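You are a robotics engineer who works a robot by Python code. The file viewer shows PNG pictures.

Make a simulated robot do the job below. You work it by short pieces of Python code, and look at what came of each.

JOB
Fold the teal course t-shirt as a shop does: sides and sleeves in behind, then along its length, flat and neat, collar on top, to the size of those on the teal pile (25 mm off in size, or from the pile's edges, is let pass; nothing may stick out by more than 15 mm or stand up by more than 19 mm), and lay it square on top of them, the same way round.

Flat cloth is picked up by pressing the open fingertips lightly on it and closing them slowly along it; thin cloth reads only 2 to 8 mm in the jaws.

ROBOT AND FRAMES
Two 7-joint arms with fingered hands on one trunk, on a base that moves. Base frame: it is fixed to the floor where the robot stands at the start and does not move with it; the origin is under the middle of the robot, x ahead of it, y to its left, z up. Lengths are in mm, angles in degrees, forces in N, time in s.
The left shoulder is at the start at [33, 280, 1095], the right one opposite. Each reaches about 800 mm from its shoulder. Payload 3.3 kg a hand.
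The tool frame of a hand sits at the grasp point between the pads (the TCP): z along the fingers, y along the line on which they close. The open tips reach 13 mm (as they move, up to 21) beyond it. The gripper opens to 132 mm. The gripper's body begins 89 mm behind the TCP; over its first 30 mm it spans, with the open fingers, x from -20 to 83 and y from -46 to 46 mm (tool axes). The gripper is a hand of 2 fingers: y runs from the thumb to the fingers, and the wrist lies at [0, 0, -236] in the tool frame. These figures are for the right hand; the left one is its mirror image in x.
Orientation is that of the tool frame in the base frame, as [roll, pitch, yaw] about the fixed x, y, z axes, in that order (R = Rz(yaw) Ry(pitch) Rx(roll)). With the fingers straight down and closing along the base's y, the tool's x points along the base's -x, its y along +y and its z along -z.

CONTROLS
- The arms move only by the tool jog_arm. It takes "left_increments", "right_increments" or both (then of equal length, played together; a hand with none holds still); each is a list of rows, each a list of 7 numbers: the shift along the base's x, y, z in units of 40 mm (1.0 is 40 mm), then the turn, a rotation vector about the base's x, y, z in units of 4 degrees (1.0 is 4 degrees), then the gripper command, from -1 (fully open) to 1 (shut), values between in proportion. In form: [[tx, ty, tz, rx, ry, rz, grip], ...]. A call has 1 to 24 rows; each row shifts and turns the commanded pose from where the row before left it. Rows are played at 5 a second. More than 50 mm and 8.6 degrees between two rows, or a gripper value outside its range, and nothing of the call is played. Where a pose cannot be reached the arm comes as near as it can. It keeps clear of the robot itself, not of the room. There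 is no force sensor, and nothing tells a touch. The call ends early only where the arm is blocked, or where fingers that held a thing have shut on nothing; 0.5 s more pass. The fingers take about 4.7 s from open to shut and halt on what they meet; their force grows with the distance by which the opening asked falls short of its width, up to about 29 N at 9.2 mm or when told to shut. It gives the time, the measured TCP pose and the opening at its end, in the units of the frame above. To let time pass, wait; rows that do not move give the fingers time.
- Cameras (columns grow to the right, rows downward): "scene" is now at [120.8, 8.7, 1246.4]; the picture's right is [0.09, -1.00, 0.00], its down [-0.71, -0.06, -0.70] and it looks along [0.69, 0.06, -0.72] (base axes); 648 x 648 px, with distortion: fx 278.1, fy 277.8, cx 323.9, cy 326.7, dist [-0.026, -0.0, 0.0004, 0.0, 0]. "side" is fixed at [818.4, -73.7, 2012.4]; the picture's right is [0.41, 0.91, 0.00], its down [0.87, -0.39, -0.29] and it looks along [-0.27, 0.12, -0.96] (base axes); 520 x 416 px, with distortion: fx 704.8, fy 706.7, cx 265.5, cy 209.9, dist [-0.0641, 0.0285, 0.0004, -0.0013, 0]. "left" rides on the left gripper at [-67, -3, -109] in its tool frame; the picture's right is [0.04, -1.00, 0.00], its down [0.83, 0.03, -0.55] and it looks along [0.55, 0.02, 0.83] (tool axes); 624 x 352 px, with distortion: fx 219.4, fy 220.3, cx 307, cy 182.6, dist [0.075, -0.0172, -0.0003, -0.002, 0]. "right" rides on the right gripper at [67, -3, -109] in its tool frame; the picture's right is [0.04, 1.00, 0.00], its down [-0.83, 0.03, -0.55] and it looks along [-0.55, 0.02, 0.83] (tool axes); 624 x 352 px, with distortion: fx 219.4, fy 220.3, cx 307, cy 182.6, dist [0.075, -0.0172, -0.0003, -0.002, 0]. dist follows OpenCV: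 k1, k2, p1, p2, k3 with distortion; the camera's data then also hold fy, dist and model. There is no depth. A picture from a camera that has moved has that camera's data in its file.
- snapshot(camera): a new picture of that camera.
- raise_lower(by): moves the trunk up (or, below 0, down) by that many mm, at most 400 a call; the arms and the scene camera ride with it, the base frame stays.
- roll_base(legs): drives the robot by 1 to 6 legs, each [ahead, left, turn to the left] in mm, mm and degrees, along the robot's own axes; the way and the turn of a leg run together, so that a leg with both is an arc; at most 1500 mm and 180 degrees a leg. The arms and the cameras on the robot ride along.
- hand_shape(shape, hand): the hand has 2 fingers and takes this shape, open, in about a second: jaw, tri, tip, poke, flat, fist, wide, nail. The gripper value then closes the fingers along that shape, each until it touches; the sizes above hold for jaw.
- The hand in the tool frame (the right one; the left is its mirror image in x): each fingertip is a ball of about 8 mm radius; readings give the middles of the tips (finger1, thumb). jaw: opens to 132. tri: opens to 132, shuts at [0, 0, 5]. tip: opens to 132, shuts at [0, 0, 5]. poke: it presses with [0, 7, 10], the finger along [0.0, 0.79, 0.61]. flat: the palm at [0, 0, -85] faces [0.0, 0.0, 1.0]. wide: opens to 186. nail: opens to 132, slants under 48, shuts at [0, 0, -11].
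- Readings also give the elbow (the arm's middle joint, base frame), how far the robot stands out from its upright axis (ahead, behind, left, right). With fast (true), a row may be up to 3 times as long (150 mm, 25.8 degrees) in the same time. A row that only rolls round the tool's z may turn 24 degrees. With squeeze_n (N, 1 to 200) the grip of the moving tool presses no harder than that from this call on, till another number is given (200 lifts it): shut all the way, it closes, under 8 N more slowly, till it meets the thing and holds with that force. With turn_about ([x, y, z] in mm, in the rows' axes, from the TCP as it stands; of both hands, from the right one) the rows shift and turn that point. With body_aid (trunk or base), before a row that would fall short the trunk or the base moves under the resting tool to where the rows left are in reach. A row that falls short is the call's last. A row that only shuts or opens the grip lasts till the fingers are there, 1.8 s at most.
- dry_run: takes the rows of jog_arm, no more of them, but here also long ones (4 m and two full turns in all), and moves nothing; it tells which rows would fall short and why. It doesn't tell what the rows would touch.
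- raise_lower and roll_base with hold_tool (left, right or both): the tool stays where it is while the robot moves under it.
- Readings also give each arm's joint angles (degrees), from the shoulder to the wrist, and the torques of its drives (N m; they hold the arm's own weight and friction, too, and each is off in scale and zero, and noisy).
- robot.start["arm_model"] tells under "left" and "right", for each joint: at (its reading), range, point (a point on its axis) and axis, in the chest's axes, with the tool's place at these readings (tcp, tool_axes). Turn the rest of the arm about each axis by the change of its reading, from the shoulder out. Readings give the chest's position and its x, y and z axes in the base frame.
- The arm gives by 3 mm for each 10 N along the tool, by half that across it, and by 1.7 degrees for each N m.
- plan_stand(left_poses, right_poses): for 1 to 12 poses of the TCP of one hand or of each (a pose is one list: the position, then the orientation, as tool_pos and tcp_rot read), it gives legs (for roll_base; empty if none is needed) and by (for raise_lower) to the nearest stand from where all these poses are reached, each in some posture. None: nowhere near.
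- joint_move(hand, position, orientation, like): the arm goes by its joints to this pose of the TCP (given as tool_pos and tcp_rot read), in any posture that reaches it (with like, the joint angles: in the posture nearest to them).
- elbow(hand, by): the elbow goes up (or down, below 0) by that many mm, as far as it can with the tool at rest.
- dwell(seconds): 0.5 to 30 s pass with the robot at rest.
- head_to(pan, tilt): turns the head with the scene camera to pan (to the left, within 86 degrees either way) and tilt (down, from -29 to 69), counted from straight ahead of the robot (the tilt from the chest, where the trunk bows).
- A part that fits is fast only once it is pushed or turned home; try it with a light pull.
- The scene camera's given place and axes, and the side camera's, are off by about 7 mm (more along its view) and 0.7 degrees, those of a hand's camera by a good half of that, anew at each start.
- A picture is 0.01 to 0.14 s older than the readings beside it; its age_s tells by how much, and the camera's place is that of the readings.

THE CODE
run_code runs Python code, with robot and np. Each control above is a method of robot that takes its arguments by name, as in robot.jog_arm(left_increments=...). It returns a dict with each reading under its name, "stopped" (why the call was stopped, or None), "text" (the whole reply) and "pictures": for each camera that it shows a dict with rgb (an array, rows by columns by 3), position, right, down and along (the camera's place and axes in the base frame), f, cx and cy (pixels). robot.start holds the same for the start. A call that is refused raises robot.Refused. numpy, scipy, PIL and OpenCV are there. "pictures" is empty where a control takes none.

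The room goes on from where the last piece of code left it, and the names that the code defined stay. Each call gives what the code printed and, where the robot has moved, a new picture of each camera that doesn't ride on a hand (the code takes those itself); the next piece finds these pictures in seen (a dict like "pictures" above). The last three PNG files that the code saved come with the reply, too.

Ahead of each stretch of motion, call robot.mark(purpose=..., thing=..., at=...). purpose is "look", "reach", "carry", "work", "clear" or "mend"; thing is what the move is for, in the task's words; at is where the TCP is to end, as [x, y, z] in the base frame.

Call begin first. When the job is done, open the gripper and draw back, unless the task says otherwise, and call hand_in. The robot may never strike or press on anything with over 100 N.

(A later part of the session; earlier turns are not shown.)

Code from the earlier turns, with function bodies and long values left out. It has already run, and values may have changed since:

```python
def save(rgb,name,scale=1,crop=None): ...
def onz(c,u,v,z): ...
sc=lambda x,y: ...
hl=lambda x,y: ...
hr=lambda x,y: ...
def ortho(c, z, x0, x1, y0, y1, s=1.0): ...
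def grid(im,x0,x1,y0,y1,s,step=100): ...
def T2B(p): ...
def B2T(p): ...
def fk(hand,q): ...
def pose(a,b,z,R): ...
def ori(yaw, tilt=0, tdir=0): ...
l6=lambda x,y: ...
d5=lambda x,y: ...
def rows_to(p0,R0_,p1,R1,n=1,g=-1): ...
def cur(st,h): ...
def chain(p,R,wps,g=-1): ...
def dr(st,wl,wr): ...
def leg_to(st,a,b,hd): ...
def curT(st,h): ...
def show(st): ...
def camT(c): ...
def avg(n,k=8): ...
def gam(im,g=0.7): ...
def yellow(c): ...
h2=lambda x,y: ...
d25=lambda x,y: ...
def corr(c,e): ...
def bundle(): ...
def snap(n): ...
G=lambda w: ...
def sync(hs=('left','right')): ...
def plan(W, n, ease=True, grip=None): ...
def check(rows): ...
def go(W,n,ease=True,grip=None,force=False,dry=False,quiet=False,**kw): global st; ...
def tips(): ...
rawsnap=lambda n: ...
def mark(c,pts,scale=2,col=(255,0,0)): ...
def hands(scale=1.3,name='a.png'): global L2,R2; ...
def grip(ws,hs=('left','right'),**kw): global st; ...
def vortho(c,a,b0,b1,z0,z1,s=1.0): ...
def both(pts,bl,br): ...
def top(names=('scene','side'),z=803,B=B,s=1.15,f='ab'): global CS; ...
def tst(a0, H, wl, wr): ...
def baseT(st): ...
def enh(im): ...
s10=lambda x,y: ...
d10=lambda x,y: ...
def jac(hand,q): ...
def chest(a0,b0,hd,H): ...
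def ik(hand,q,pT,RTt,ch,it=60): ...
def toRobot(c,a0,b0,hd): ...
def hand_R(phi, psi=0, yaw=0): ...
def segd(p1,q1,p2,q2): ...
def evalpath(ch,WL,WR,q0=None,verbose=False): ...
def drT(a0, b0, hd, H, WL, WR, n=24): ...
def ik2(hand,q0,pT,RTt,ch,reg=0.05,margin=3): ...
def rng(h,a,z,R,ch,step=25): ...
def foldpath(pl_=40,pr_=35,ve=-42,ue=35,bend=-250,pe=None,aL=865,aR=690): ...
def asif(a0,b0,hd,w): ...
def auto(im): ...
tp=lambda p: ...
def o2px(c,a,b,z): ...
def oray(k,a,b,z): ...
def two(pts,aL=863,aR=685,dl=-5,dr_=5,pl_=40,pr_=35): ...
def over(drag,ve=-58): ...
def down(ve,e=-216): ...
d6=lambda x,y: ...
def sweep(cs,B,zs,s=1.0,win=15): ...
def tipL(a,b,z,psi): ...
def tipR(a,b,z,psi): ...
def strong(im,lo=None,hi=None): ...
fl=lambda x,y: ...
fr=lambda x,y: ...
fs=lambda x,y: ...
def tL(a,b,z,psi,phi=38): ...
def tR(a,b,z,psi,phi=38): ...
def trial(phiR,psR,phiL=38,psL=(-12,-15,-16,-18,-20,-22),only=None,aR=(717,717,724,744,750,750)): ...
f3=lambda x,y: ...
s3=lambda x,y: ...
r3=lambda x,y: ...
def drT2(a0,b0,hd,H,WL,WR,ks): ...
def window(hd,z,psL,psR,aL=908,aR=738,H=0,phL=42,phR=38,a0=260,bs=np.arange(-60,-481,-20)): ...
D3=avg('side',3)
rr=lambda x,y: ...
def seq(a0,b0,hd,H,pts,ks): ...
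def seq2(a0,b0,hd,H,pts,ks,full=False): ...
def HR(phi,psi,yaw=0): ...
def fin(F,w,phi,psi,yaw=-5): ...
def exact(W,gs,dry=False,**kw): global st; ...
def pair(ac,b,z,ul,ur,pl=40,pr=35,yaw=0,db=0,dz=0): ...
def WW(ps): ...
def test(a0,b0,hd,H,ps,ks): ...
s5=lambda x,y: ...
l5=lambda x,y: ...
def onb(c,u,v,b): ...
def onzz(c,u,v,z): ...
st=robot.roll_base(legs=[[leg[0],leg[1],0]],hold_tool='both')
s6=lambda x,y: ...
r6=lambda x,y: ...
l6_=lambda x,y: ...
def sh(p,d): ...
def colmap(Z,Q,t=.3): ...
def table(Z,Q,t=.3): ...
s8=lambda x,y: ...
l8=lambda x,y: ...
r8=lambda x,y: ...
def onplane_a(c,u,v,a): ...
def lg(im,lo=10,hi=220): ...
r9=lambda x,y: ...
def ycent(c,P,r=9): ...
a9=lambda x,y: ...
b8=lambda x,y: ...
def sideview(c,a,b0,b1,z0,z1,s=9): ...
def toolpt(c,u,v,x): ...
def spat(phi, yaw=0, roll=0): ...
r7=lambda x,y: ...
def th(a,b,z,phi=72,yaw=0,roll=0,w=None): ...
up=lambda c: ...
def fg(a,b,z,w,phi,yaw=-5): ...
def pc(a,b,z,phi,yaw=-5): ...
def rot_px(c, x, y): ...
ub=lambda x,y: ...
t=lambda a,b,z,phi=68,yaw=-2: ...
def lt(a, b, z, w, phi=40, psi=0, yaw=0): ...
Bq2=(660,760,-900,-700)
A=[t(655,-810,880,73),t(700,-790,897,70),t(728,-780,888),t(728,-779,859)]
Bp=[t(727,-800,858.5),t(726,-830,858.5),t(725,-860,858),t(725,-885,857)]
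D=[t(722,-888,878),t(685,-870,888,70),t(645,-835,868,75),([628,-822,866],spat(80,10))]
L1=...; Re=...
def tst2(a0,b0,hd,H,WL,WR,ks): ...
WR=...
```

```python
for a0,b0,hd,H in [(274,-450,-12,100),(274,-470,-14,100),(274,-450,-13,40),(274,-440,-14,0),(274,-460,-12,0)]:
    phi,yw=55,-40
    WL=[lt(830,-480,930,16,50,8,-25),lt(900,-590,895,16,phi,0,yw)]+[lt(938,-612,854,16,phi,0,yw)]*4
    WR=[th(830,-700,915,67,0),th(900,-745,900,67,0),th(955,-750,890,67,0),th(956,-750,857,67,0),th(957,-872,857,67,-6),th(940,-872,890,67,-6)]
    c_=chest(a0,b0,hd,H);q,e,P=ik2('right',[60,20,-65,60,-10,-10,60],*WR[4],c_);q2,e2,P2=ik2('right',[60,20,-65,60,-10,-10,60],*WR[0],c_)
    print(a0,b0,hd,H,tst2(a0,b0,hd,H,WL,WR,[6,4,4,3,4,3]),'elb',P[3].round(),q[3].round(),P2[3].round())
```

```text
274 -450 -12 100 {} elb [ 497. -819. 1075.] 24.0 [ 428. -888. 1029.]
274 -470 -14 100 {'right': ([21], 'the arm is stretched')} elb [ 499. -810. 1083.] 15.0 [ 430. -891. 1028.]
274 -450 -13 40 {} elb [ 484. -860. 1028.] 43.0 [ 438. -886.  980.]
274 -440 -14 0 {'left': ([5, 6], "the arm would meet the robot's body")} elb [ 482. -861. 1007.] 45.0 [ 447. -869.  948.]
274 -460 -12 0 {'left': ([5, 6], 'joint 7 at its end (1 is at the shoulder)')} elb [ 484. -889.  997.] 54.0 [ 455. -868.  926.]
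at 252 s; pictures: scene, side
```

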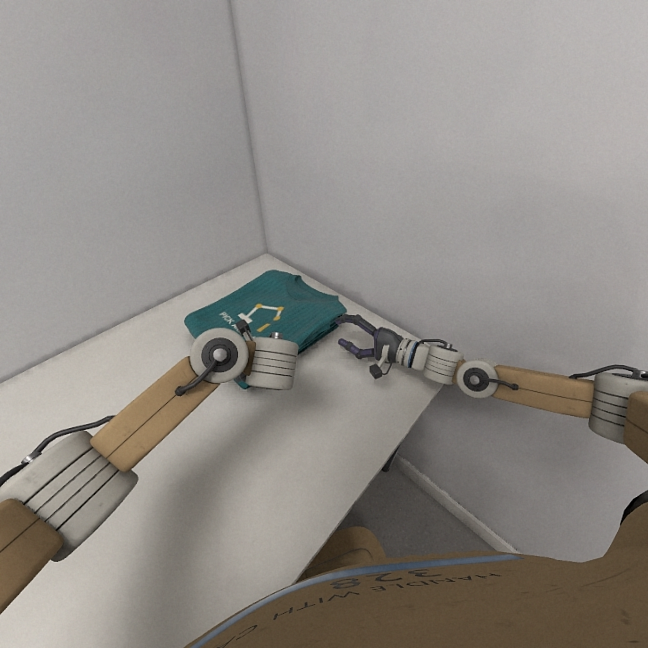

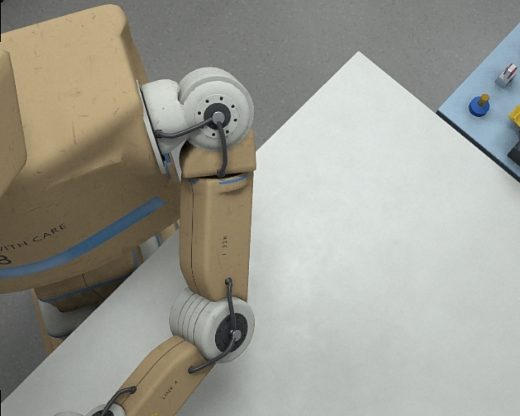

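```python
tgt=(274,-452,-11.5)
pL=asif(*tgt,lt(865,-525,935,16,52,0,-26));pR=asif(*tgt,th(835,-712,922,67,0))
WL=[lt(706,-626,880,30,40,7,-10),lt(735,-620,915,30,44,7,-20),pL]
WR=[([640,-820,900],spat(77,4)),([670,-808,940],spat(72,-6)),pR]
if go({'left':WL,'right':WR},10,dry=True,grip={'left':[G(30)]*3+[G(25),G(20)]+[G(16)]*5}):
    robot.mark(purpose='mend',thing='raised far edge of the folded teal t-shirt',at=list(T2B([938,-612,854])))
    go({'left':WL,'right':WR},10,grip={'left':[G(30)]*3+[G(25),G(20)]+[G(16)]*5},quiet=True)
    La=avg('left',3)
    leg=leg_to(st,276,-457,-10.3);print(leg)
    st=robot.roll_base(legs=[leg]);sync();show(st)
    Lb=avg('left',5);Sb=avg('scene',5);Rf=avg('right',5)
    save(gam(np.vstack([La['rgb'],Lb['rgb']]),.6),'a.png',1.7)
    save(gam(up(Rf),.6),'b.png',2.5,(0,150,352,520))
```

```text
{'left': (np.float64(23.9), np.float64(5.2)), 'right': (np.float64(25.9), np.float64(5.2))} every row is in reach
[43.24240162324435, -71.93483354018923, 18.499574067497143]
stopped stopped in leg 1: the robot was blocked (the scanner: something stands in the base's way); the commanded pose is now the measured one clock 259.1 base T [ 267.3 -426.3  -17.5] chest [ 277.3 -429.5 1196.4] travel [-478.0, 283.0] pitch 1.7
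  left [ 843.  -558.5  937.9] z [ 67. -42. -62.] y [53. 85. -0.] gap 15.0 q [  73.8   13.9  -77.    85.6  -48.4  -54.3 -155.1] elb [ 654.6 -208.3 1115. ]
  right [ 805.  -746.5  955.4] z [ 92. -10. -38.] y [38. -4. 92.] gap 49.6 q [ 47.6  29.2 -60.9  99.6   1.2 -55.   58.5] elb [ 363.7 -875.7 1022. ]
at 259 s; pictures: scene, side, a.png, b.png
```

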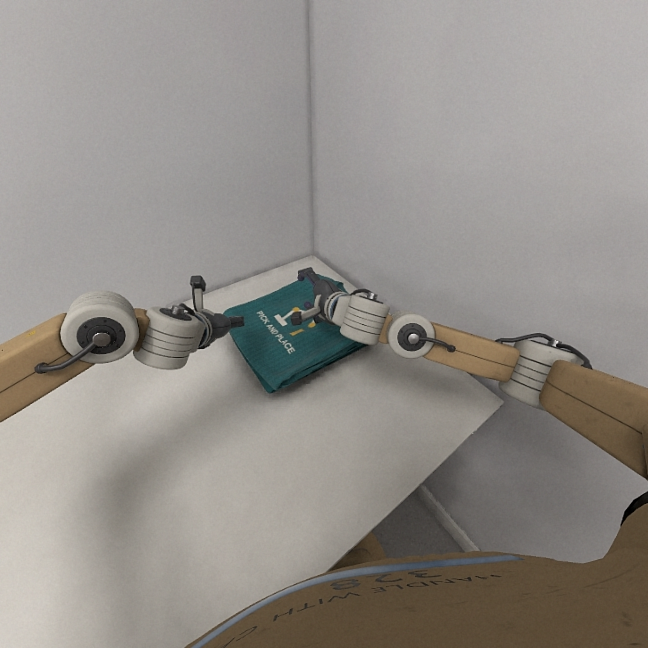

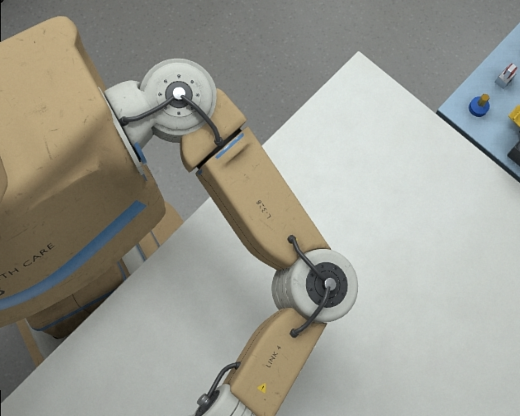

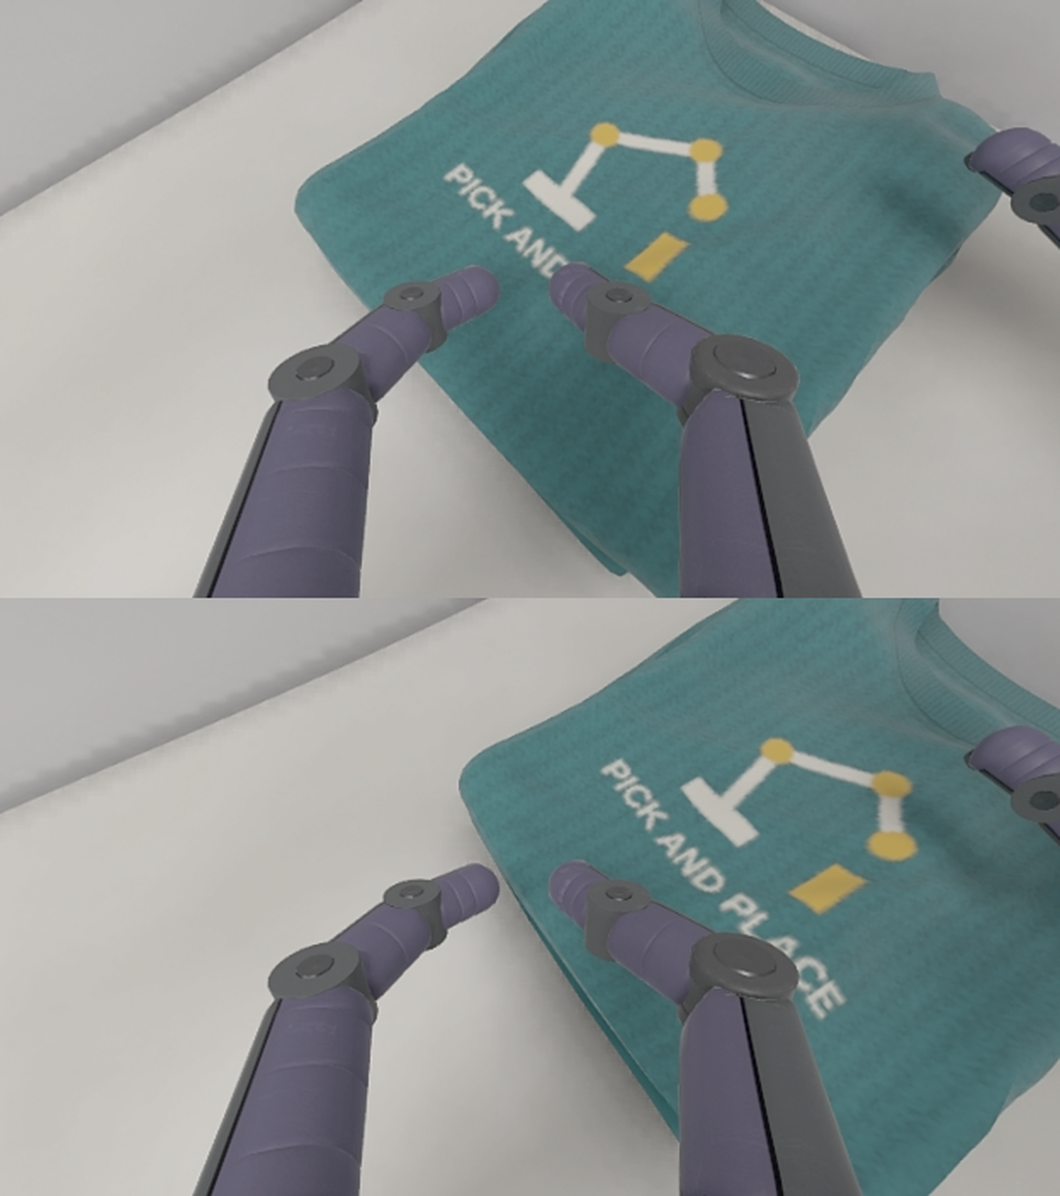

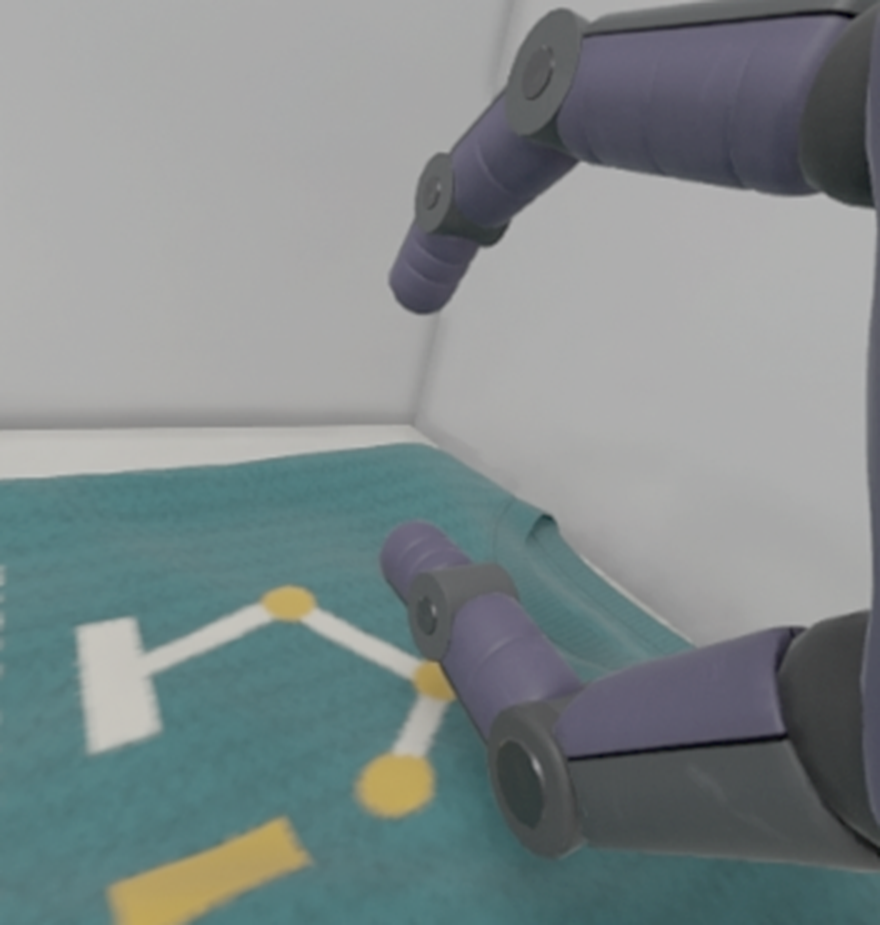

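```python
a0,b0,hd=baseT(st)
print(st['text'][:400])
for H in (100,40,0):
  for phR,ywR in [(67,-3),(70,-12)]:
    phi,yw=55,-40
    WL=[lt(860,-560,920,16,52,0,-33),lt(900,-590,895,16,phi,0,yw)]+[lt(938,-612,854,16,phi,0,yw)]*4
    WR=[th(830,-745,915,67,0),th(900,-750,900,phR,0),th(953,-755,890,phR,0),th(954,-755,857,phR,ywR/2),th(955,-870,857,phR,ywR),th(935,-870,890,phR,ywR)]
    print(H,phR,ywR,tst2(a0,b0,hd,H,WL,WR,[4,4,4,3,6,3]))
```

```text
clock: 259.1
left_tool_pos: [994.2, -184.7, 937.9]
left_tcp_rot: [-179.8, 52.0, 171.0]
left_finger_gap: 15.0
left_shape: jaw
left_fingertips: [[0.5, 16.1, 5.4], [-0.1, -16.8, 5.0]]
left_joint angles: [73.8, 13.9, -77.0, 85.6, -48.4, -54.3, -155.1]
left_joint torques: [9.54, -1.53, 7.51, 3.1, 1.22, -0.28, 0.02]
left_elbow: [684.0, 64.0, 1115.0]
right_tool_pos: [1032.7, -372.6, 955.4]
right_tcp_rot:
100 67 -3 {'right': ([12, 13, 14, 15, 17, 18, 19, 20, 21], 'the arm is stretched')}
100 70 -12 {'right': ([13, 14, 15, 17, 18, 20, 21], 'the arm is stretched')}
40 67 -3 {'right': ([18, 20, 21], 'the arm is stretched')}
40 70 -12 {'right': ([19, 20, 21], 'the arm is stretched')}
0 67 -3 {'right': ([20], 'the arm is stretched')}
0 70 -12 {}
at 259 s; pictures: scene, side
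```

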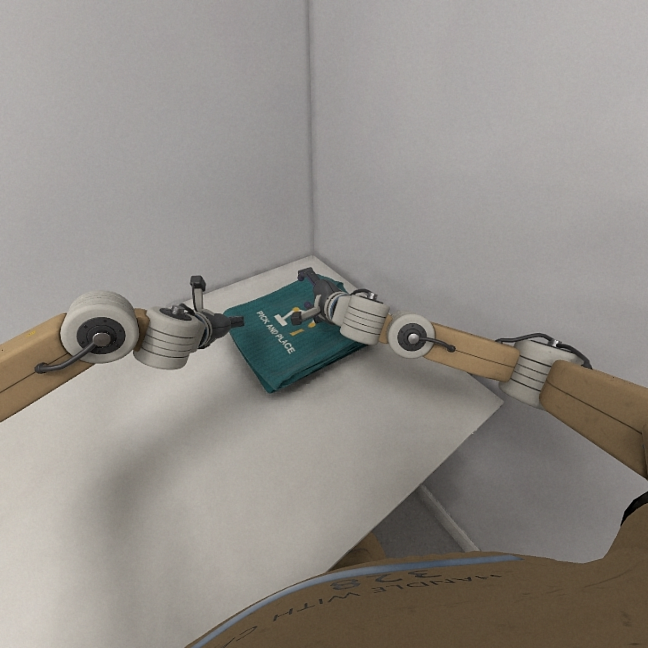

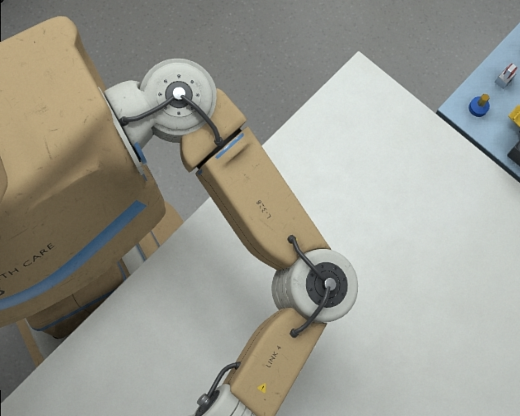

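```python
robot.mark(purpose='mend',thing='raised far edge of the folded teal t-shirt',at=list(T2B([938,-612,854])))
st=robot.raise_lower(by=-100,hold_tool='both');sync();show(st)
Sb=avg('scene',4)
Bq3=(860,1000,-950,-550)
save(np.vstack([grid(gam(ortho(c,866,*Bq3,s=3),.6),*Bq3,3,20) for c in (La,Lb,Rf)]),'a.png')
```

```text
stopped the arm was blocked; the commanded pose is now the measured one clock 260.1 base T [ 267.2 -426.4  -17.5] chest [ 277.6 -429.7 1191.4] travel [-473.0, 288.0] pitch 1.7
  left [ 843.4 -558.4  938.1] z [ 67. -42. -62.] y [53. 85. -0.] gap 15.0 q [  74.2   13.8  -76.2   85.8  -49.9  -54.4 -154.3] elb [ 655.2 -209.7 1112. ]
  right [ 804.5 -746.7  955.2] z [ 92. -10. -38.] y [38. -4. 92.] gap 49.6 q [ 47.9  29.3 -60.1 100.4  -0.1 -55.6  59.1] elb [ 364.3 -877.1 1019. ]
at 260 s; pictures: scene, side, a.png
```

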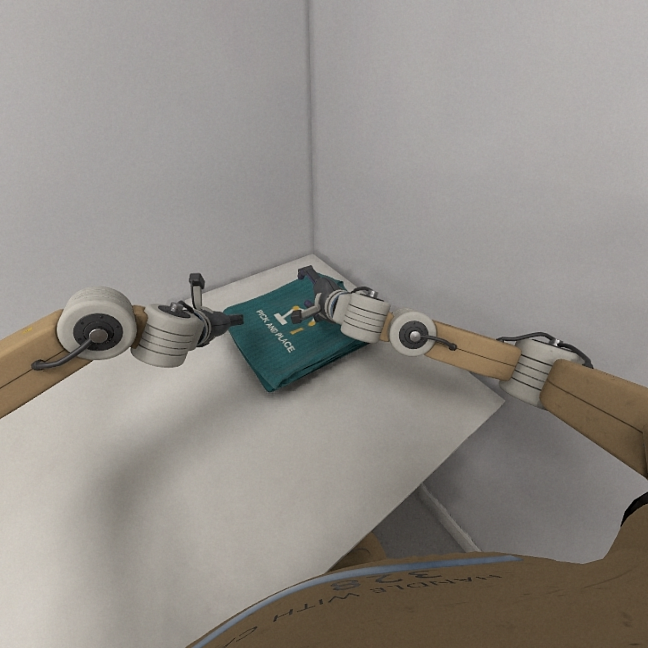

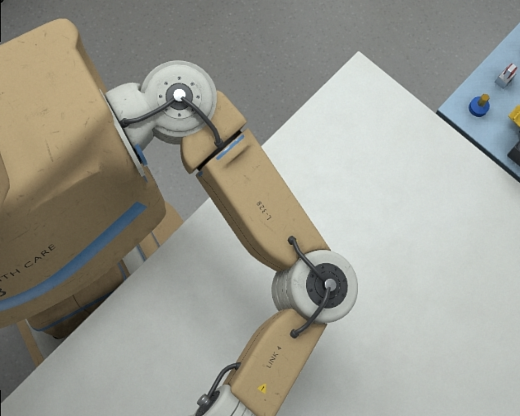

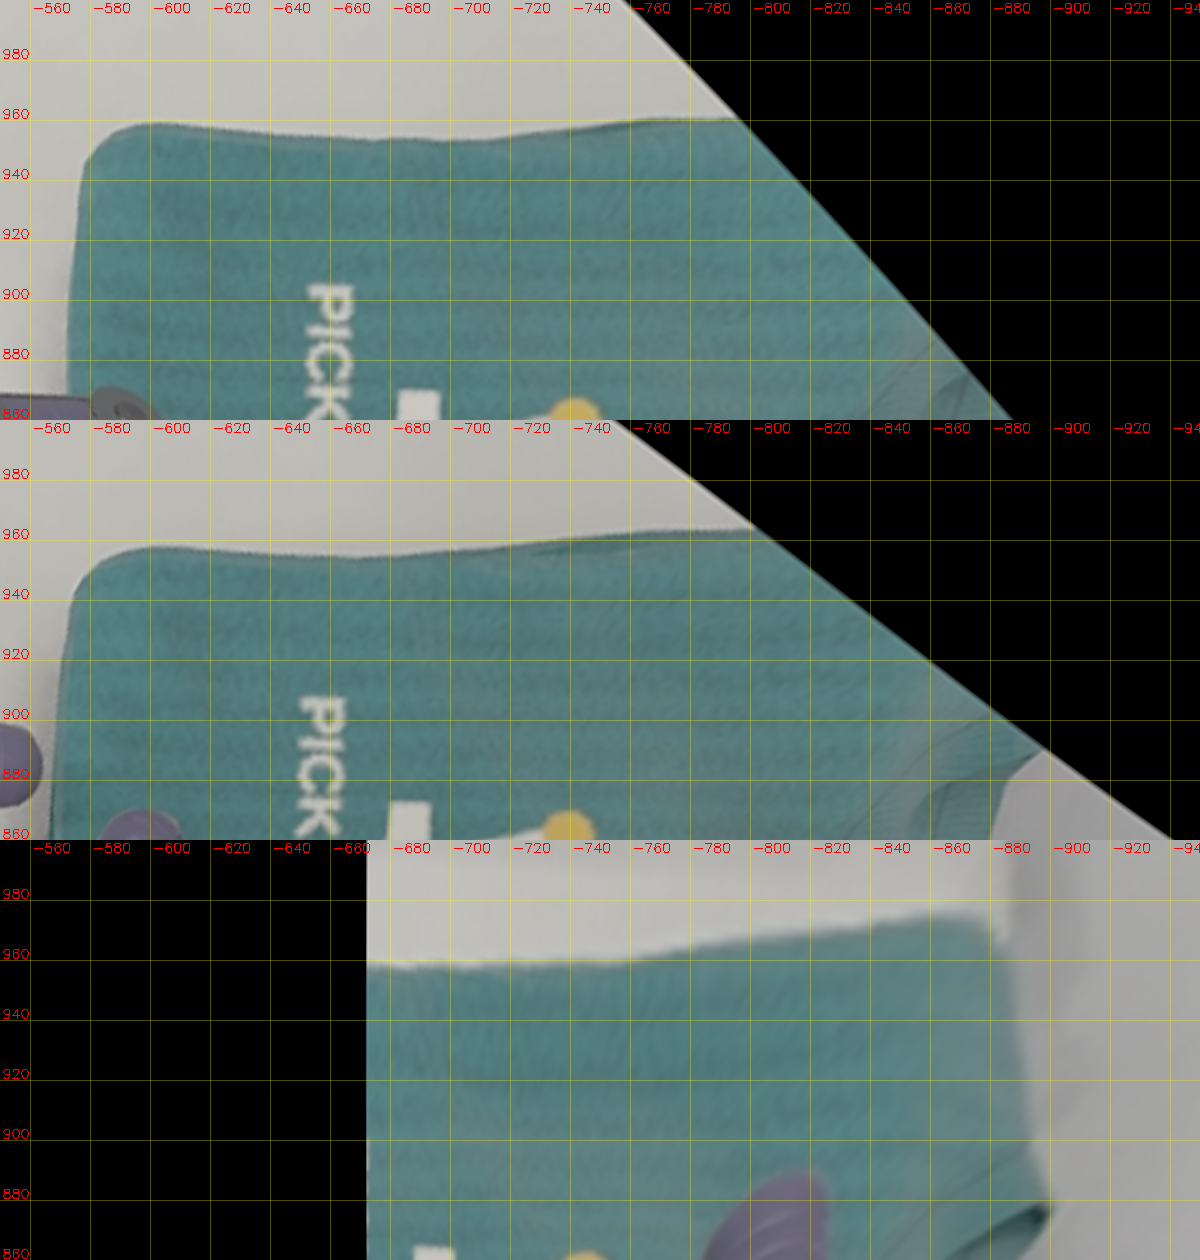

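```python
print(st['text'])
D4=avg('side',6)
save(gam(D4['rgb'],.6),'a.png',5,(0,190,240,416))
save(gam(Sb['rgb'],.55),'b.png',3,(150,380,520,648))
for n,(u,v) in {'table corner':(358.5,51)}.items(): print(n,onz(D4,u,v,800).round(1), onz(D3,u,v,800).round(1))
d=np.abs(np.asarray(D4['rgb'],float)-np.asarray(D3['rgb'],float)).mean(2);print('diff at table corner',d[40:70,340:380].max())
```

```text
clock: 260.1
left_tool_pos: [994.5, -184.5, 938.1]
left_tcp_rot: [-179.8, 52.0, 171.1]
left_finger_gap: 15.0
left_shape: jaw
left_fingertips: [[0.5, 16.1, 5.4], [-0.1, -16.8, 5.0]]
left_joint angles: [74.2, 13.8, -76.2, 85.8, -49.9, -54.4, -154.3]
left_joint torques: [9.28, -1.63, 7.53, 3.3, 1.25, -0.25, -0.02]
left_elbow: [685.0, 63.0, 1112.0]
right_tool_pos: [1032.3, -373.0, 955.2]
right_tcp_rot: [112.6, 0.2, 107.1]
right_finger_gap: 49.6
right_shape: jaw
right_fingertips: [[0.6, 32.5, 4.3], [-0.3, -33.9, 5.4]]
right_joint angles: [47.9, 29.3, -60.1, 100.4, -0.1, -55.6, 59.1]
right_joint torques: [12.53, 1.83, 5.11, 3.41, 1.01, 0.36, -0.04]
right_elbow: [678.0, -665.0, 1019.0]
trunk travel left (down, up): [-473.0, 288.0]
robot x, y, heading: [414.2, -286.1, 5.6]
stands out: [640.0, 310.0, 390.0, 470.0]
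chest position: [423.4, -287.1, 1191.4]
chest axes: [[0.9949, 0.096, -0.0303], [-0.096, 0.9954, 0.0007], [0.0302, 0.0023, 0.9995]]
head pan, tilt: [-18.0, 45.0]
stopped: the arm was blocked; the commanded pose is now the measured one
table corner [389.3 250.2 800. ] [389.3 250.2 800. ]
diff at table corner 126.33333333333333
at 260 s; pictures: a.png, b.png
```

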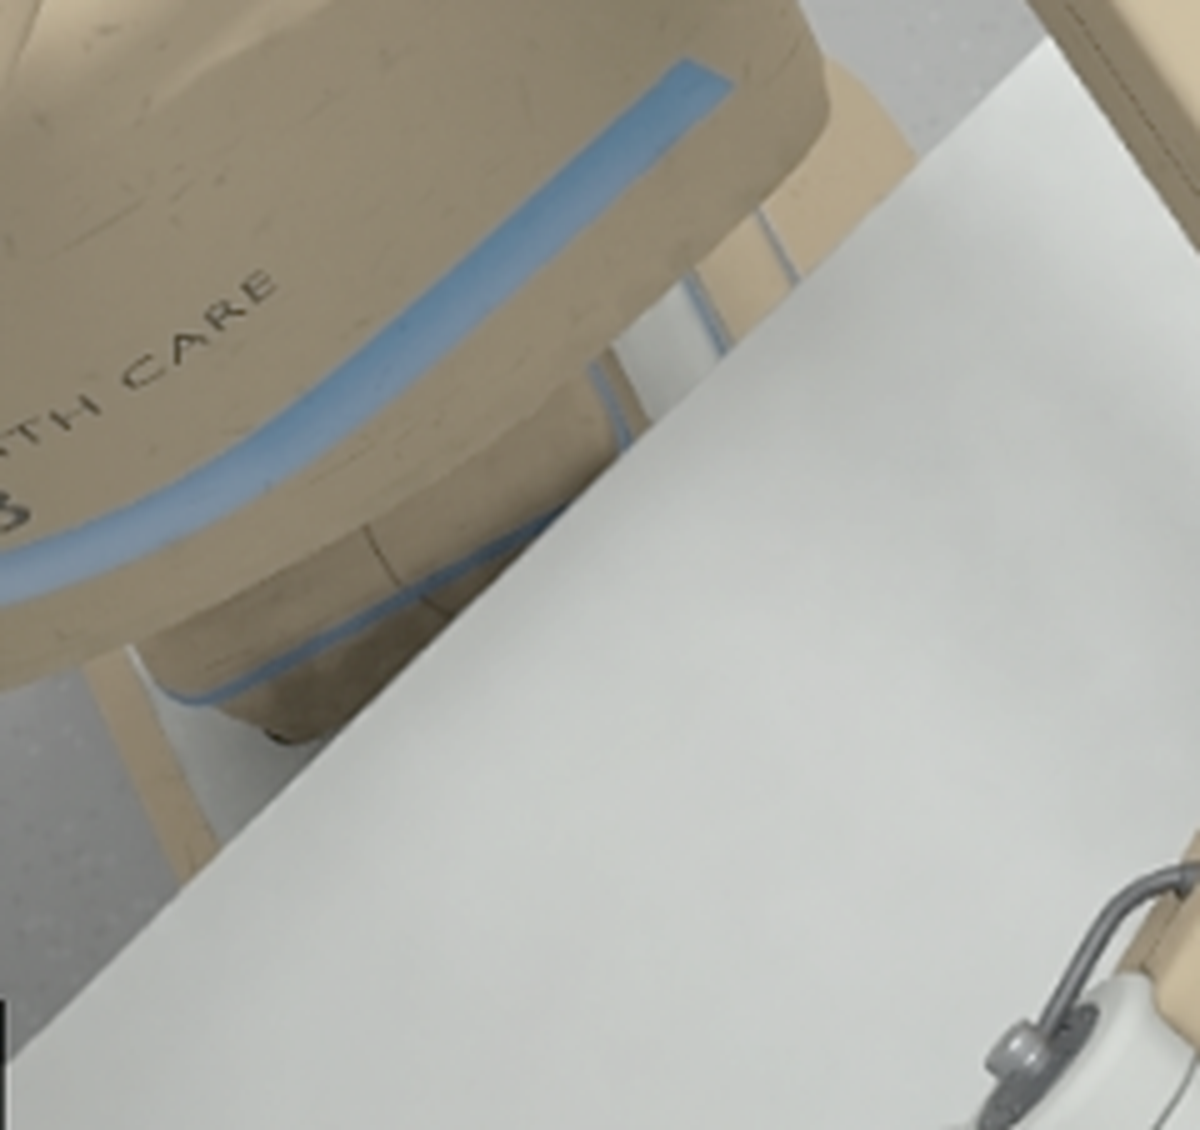

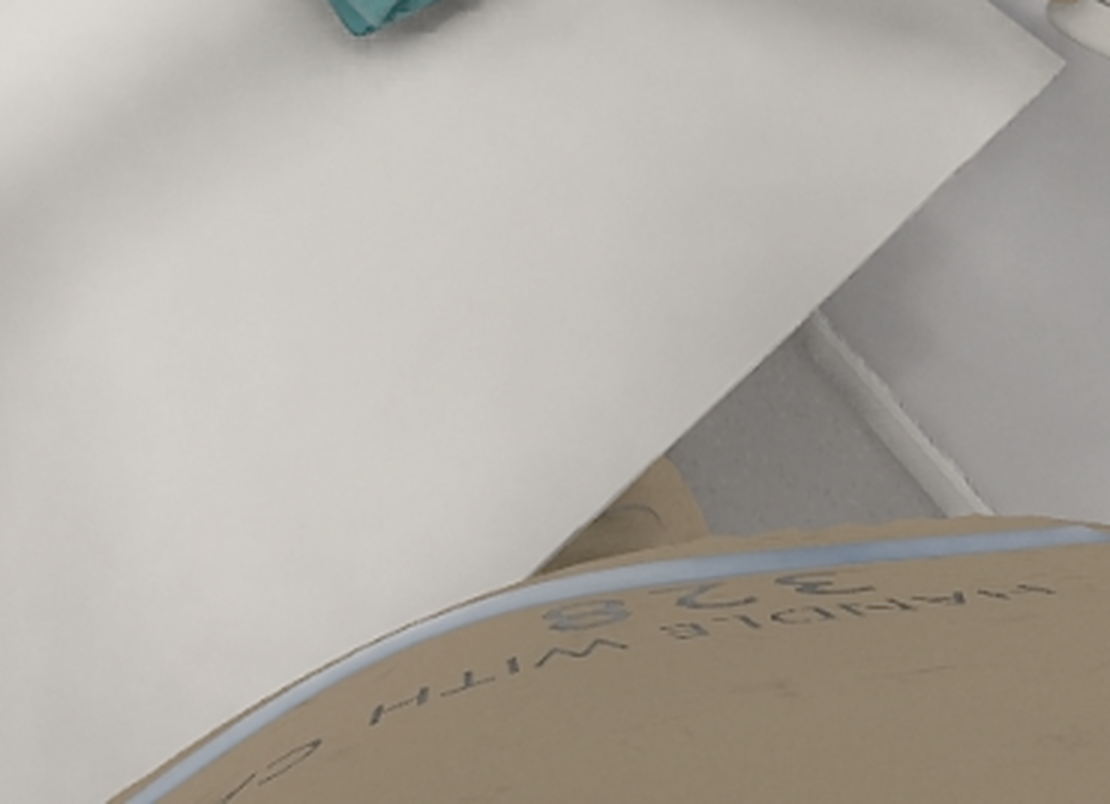

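```python
WL=[lt(900,-588,908,16,54,0,-38),lt(936,-608,892,16,55,0,-40),lt(940,-611,872,16,55,0,-40),lt(940,-611,852,16,55,0,-40)]
WU=[lt(940,-611,875,16,55,0,-40),lt(925,-606,905,16,55,0,-40)]
if go({'left':WL+WU},16,dry=True):
    robot.mark(purpose='mend',thing='raised far fold corner of the folded teal t-shirt',at=list(T2B(WL[-1][0])))
    go({'left':WL},9,quiet=True);tips()
    Lp=avg('left',2)
    go({'left':WU},4)
    Lq=avg('left',4);Sq=avg('scene',4)
    save(gam(np.vstack([Lp['rgb'],Lq['rgb']]),.6),'a.png',1.7)
for a0,b0,hd in [(260,-450,-9),(260,-465,-8),(262,-480,-8)]:
  for aH in (935,915,895):
    WL_=[lt(860,-560,920,16,52,0,-33),lt(880,-590,895,16,58,0,-40)]+[lt(aH,-612,854,16,58,0,-40)]*4
    WR_=[th(850,-720,915,67,0),th(900,-750,900,70,0),th(955,-755,890,70,0),th(956,-755,857,70,-4),th(958,-872,857,70,-10),th(935,-870,890,70,-10)]
    print(a0,b0,hd,aH,tst2(a0,b0,hd,95,WL_,WR_,[4,4,4,3,6,3]))
```

```text
{'left': (np.float64(19.1), np.float64(1.6))} every row is in reach
  left tool [[0.5, 16.1, 5.4], [-0.8, -16.6, 4.9]] T [[953.1, -599.5, 854.1], [932.4, -624.8, 855.5]] off cmd [ 2.1 -1.5  2.7] tq [7.78, -2.46, 2.69, 0.25, 0.08, 0.15, -0.08]
  right tool [[0.6, 32.5, 4.3], [-0.3, -33.9, 5.4]] T [[821.5, -747.5, 983.3], [797.0, -746.1, 921.6]] off cmd [ 0.5  0.2 -0.2] tq [13.03, 1.39, 5.15, 3.29, 0.93, 0.42, -0.02]
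{'left': (np.float64(15.4), np.float64(0.0))} every row is in reach
stopped None clock 263.6 base T [ 267.2 -426.6  -17.5] chest [ 277.6 -429.8 1190.8] travel [-473.0, 288.0] pitch 1.8
  left [ 922.1 -603.4  907.5] z [ 63. -53. -57.] y [64. 77. -0.] gap 15.0 q [  87.1    2.3 -112.6   53.8  -20.9  -19.6 -152.8] elb [ 649.3 -266.9 1158. ]
  right [ 805.  -746.5  954.9] z [ 92. -10. -38.] y [38. -4. 92.] gap 49.6 q [ 47.9  29.2 -60.1 100.2  -0.1 -55.7  59.1] elb [ 365.6 -876.5 1018. ]
260 -450 -9 935 {'left': ([12], 'the arm is stretched')}
260 -450 -9 915 {'left': ([12], "the arm would meet the robot's body")}
260 -450 -9 895 {}
260 -465 -8 935 {'left': ([12], 'the arm is stretched')}
260 -465 -8 915 {}
260 -465 -8 895 {}
262 -480 -8 935 {'left': ([12], 'the arm is stretched')}
262 -480 -8 915 {}
262 -480 -8 895 {}
at 264 s; pictures: scene, side, a.png
```

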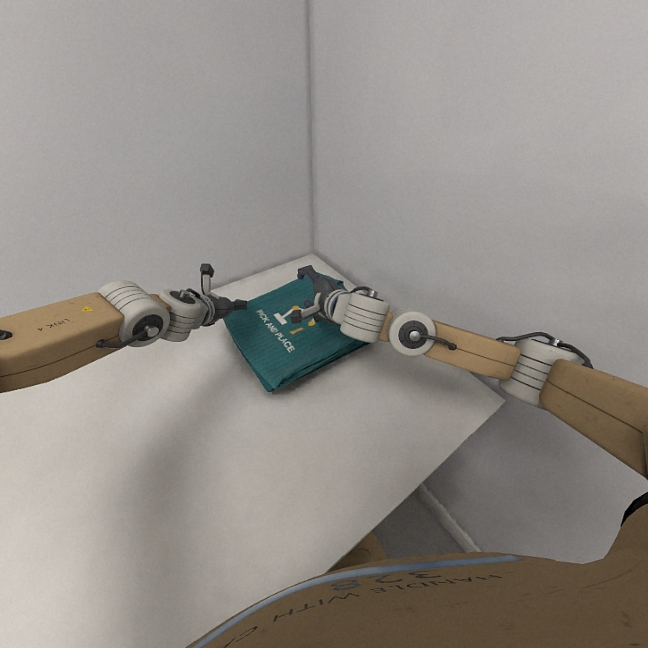

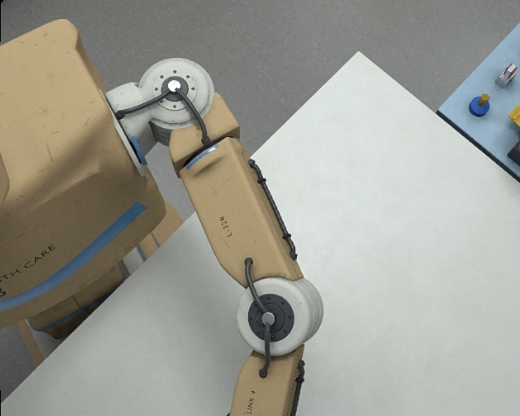

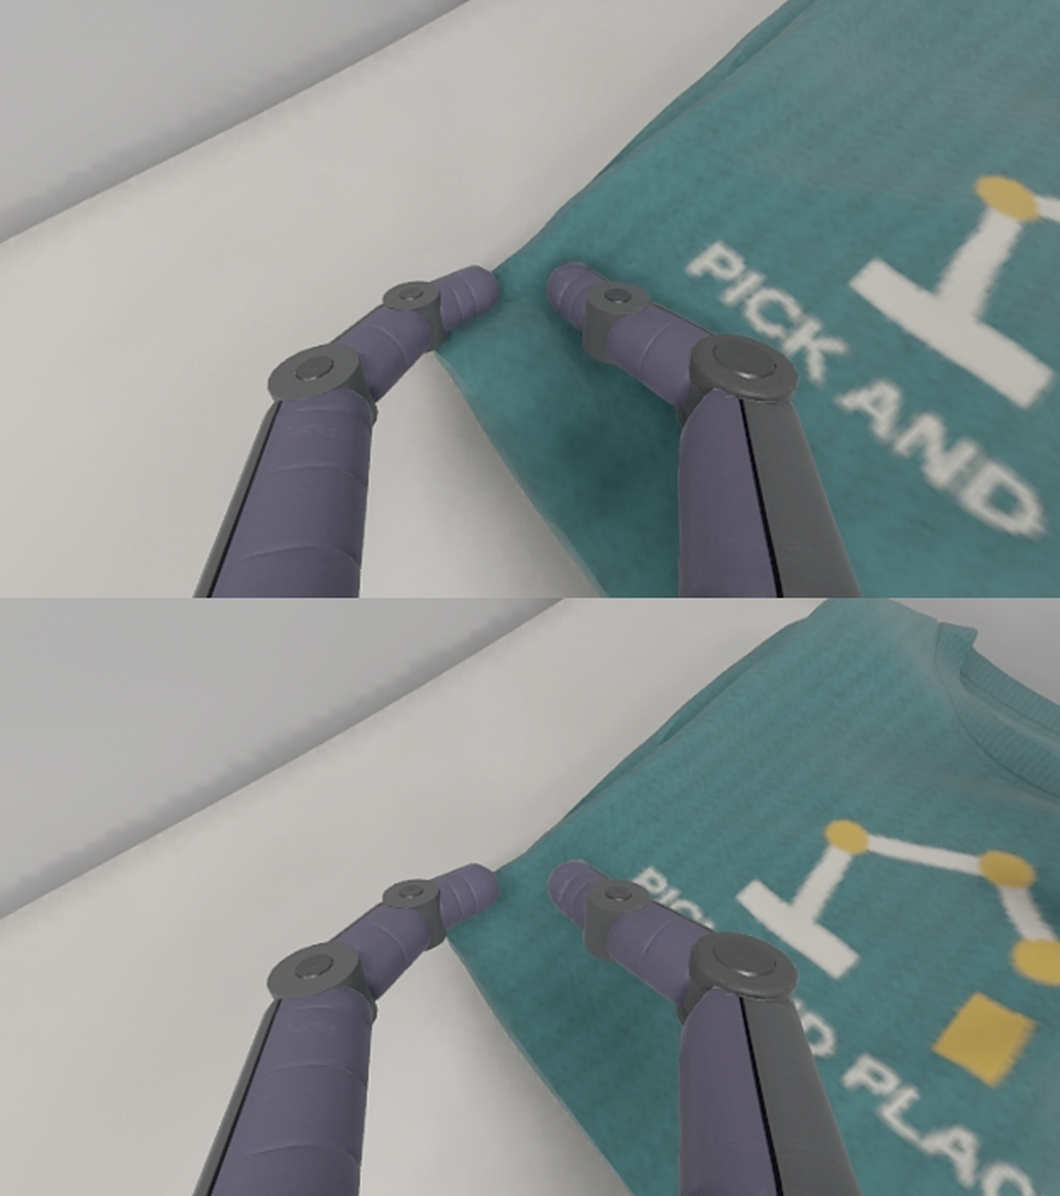

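```python
import inspect
show(st)
```

```text
stopped None clock 263.6 base T [ 267.2 -426.6  -17.5] chest [ 277.6 -429.8 1190.8] travel [-473.0, 288.0] pitch 1.8
  left [ 922.1 -603.4  907.5] z [ 63. -53. -57.] y [64. 77. -0.] gap 15.0 q [  87.1    2.3 -112.6   53.8  -20.9  -19.6 -152.8] elb [ 649.3 -266.9 1158. ]
  right [ 805.  -746.5  954.9] z [ 92. -10. -38.] y [38. -4. 92.] gap 49.6 q [ 47.9  29.2 -60.1 100.2  -0.1 -55.7  59.1] elb [ 365.6 -876.5 1018. ]
at 264 s; pictures: none, as the robot has not moved
```

```python
sc=avg('scene',4);sd=avg('side',4);cr=avg('right',6);cl=avg('left',6)
from PIL import Image
Image.fromarray(np.asarray(sc['rgb'])).resize((1100,1100),Image.LANCZOS).save('/tmp/a.png')
Image.fromarray(np.asarray(sd['rgb'])).resize((1300,1040),Image.LANCZOS).save('/tmp/b.png')
A=np.zeros((624,352+624,3),np.uint8);A[:,:352]=up(cr);A[:352,352:]=cl['rgb']
Image.fromarray(A).resize((int(976*1.5),int(624*1.5)),Image.LANCZOS).save('/tmp/c.png')
print(tips())
```

```text
left tool [[0.5, 16.1, 5.4], [-0.1, -17.7, 5.0]] T [[935.6, -593.7, 904.0], [914.0, -619.6, 904.7]] off cmd [-0.4 -0.8 -0.4] tq [10.85, -1.93, 6.12, -0.43, 1.42, -0.24, -0.01]
  right tool [[0.6, 32.5, 4.3], [-0.3, -33.9, 5.4]] T [[821.5, -747.5, 983.2], [797.0, -746.1, 921.5]] off cmd [ 0.5  0.2 -0.3] tq [12.62, 1.68, 5.22, 3.5, 0.92, 0.29, -0.02]
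None
at 264 s; pictures: a.png, b.png, c.png
```

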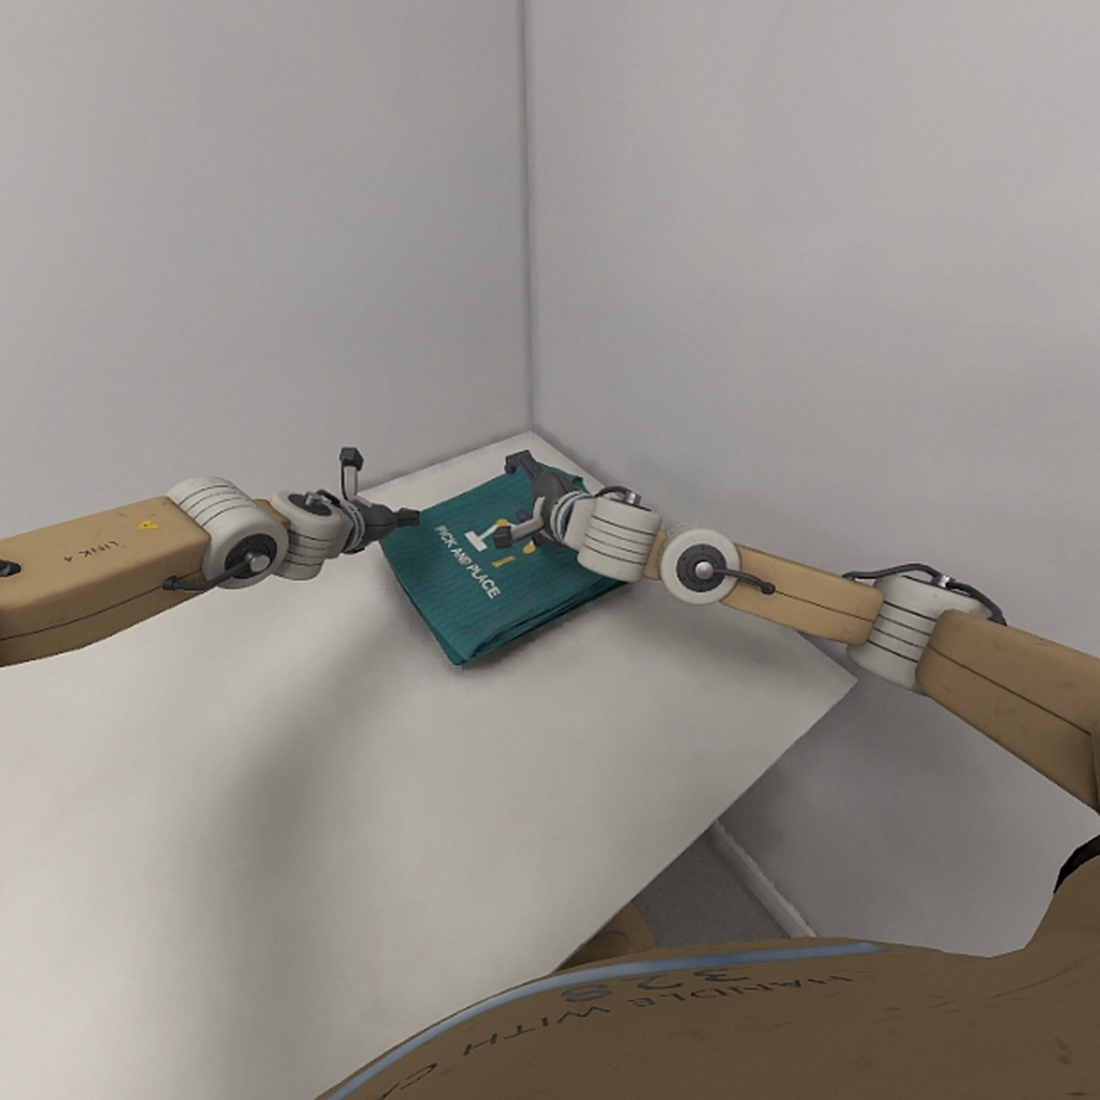

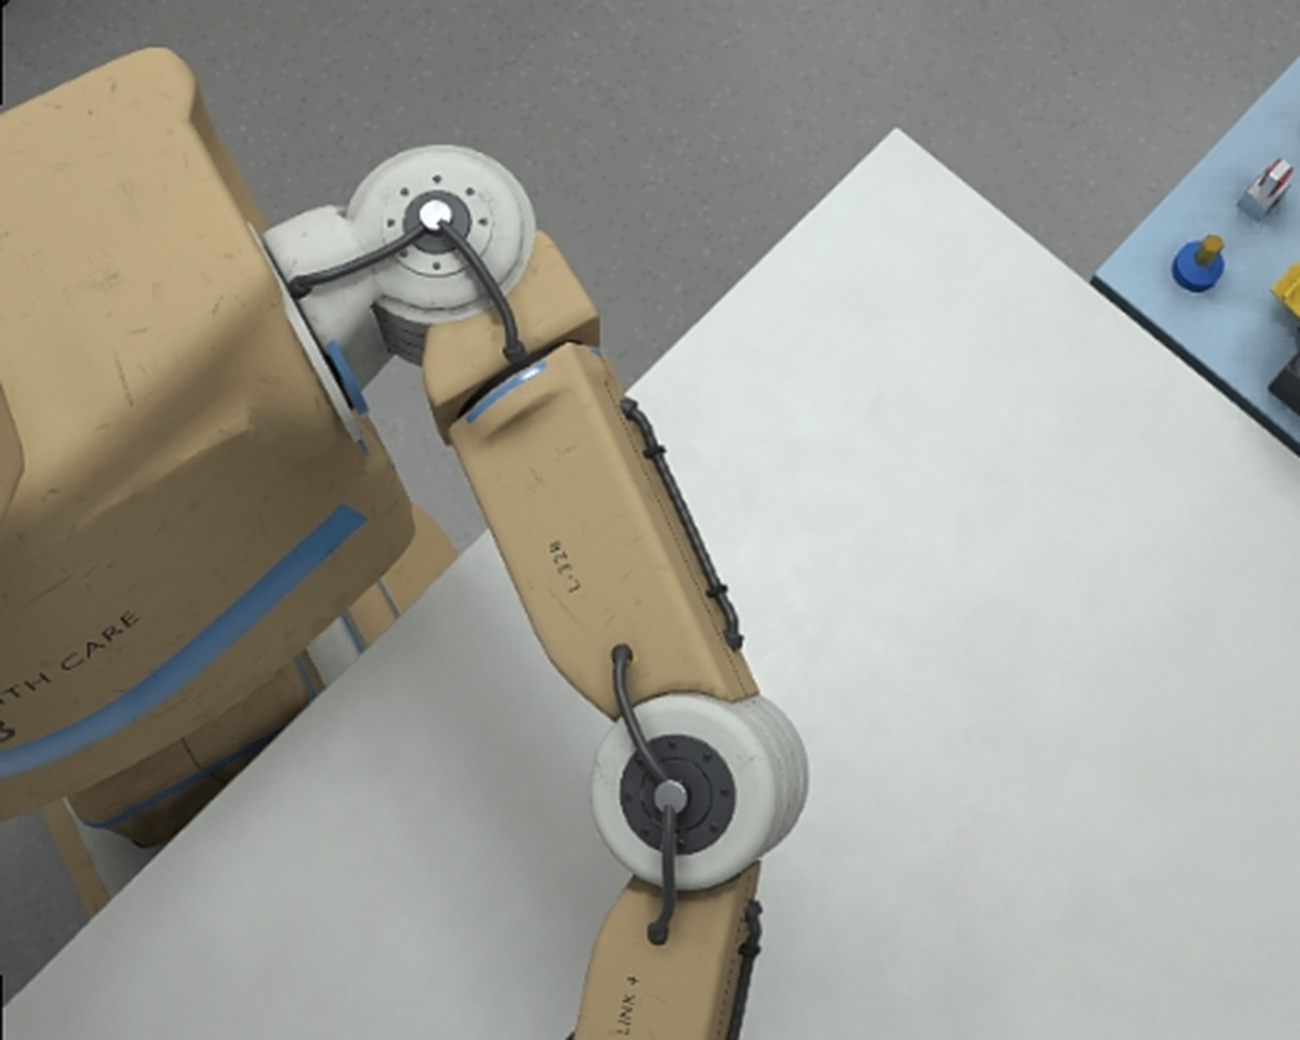

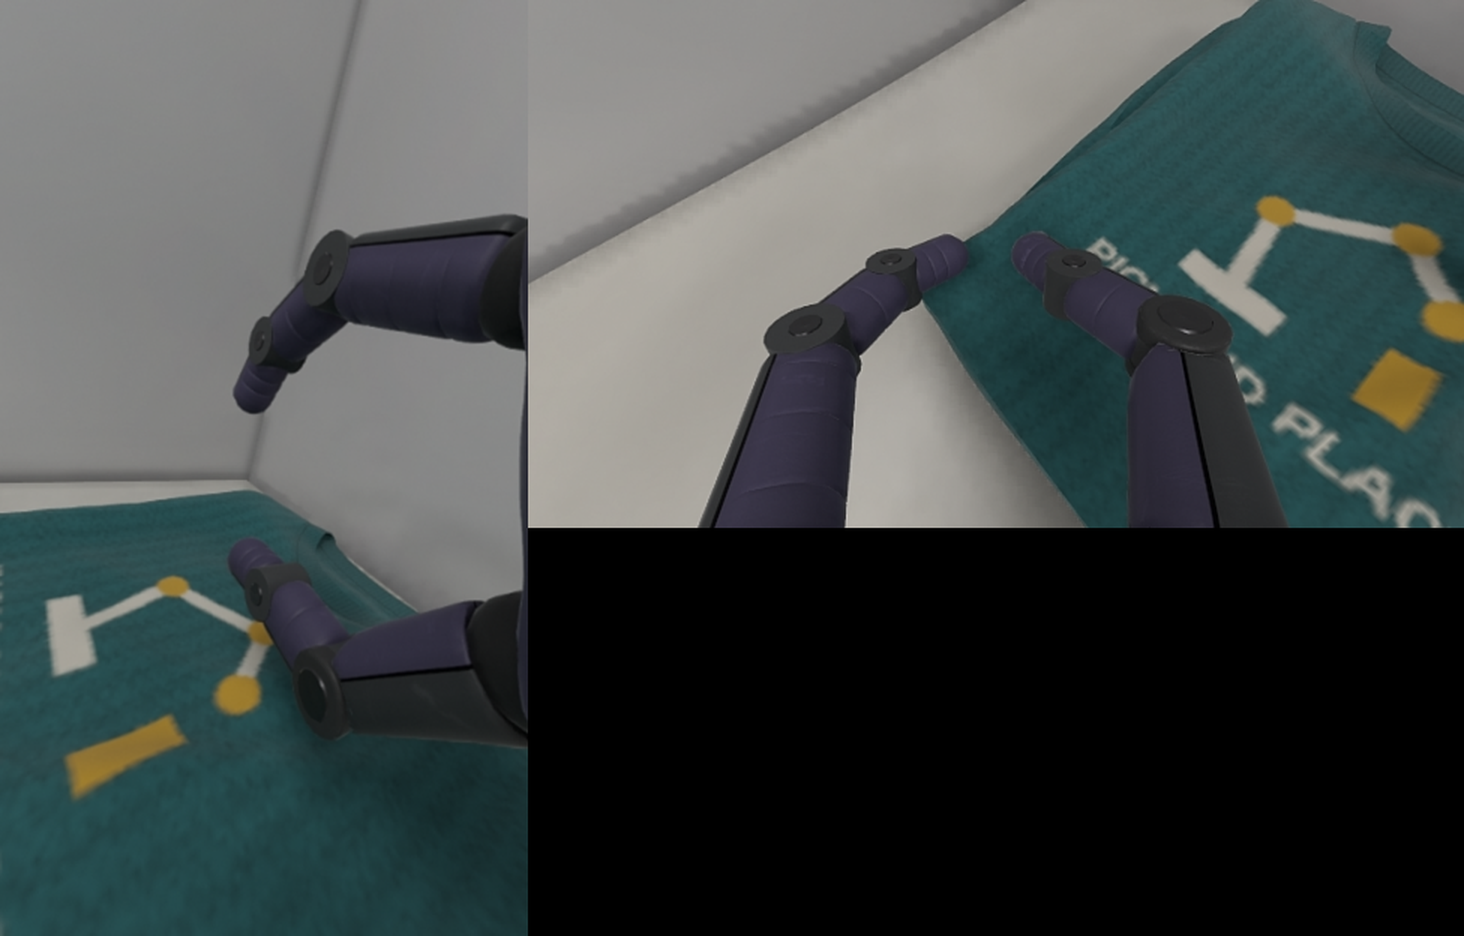

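```python
leg=leg_to(st,259,-470,-7.5);print(leg)
robot.mark(purpose='reach',thing='far edge of the folded t-shirt',at=list(T2B(np.array([955,-755,890.]))))
st=robot.roll_base(legs=[leg]);sync();show(st);tips()
```

```text
[1.428738526830173, -44.24253872708148, 9.988472532894246]
stopped None clock 265.0 base T [ 259.3 -470.2   -7.6] chest [ 270.3 -471.7 1190.7] travel [-473.0, 288.0] pitch 1.8
  left [ 934.8 -532.6  907.5] z [ 71. -41. -57.] y [50. 87. -0.] gap 15.0 q [  87.2    2.3 -112.5   53.7  -21.1  -19.4 -152.8] elb [ 607.8 -247.1 1158. ]
  right [ 843.6 -693.4  954.8] z [ 92.   6. -38.] y [38.  3. 92.] gap 49.6 q [ 47.9  29.3 -60.1 100.4  -0.1 -55.8  59.1] elb [ 431.8 -897.  1018. ]
  left tool [[0.5, 16.1, 5.4], [-0.1, -17.7, 5.0]] T [[946.4, -520.7, 904.0], [929.6, -550.0, 904.7]] off cmd [0. 0. 0.] tq [10.73, -1.54, 5.86, 0.03, 1.51, -0.32, 0.03]
  right tool [[0.6, 32.5, 4.3], [-0.3, -33.9, 5.4]] T [[860.0, -691.5, 983.1], [835.7, -694.3, 921.4]] off cmd [0. 0. 0.] tq [12.52, 1.93, 5.2, 3.74, 0.94, 0.36, -0.02]
at 265 s; pictures: scene, side
```

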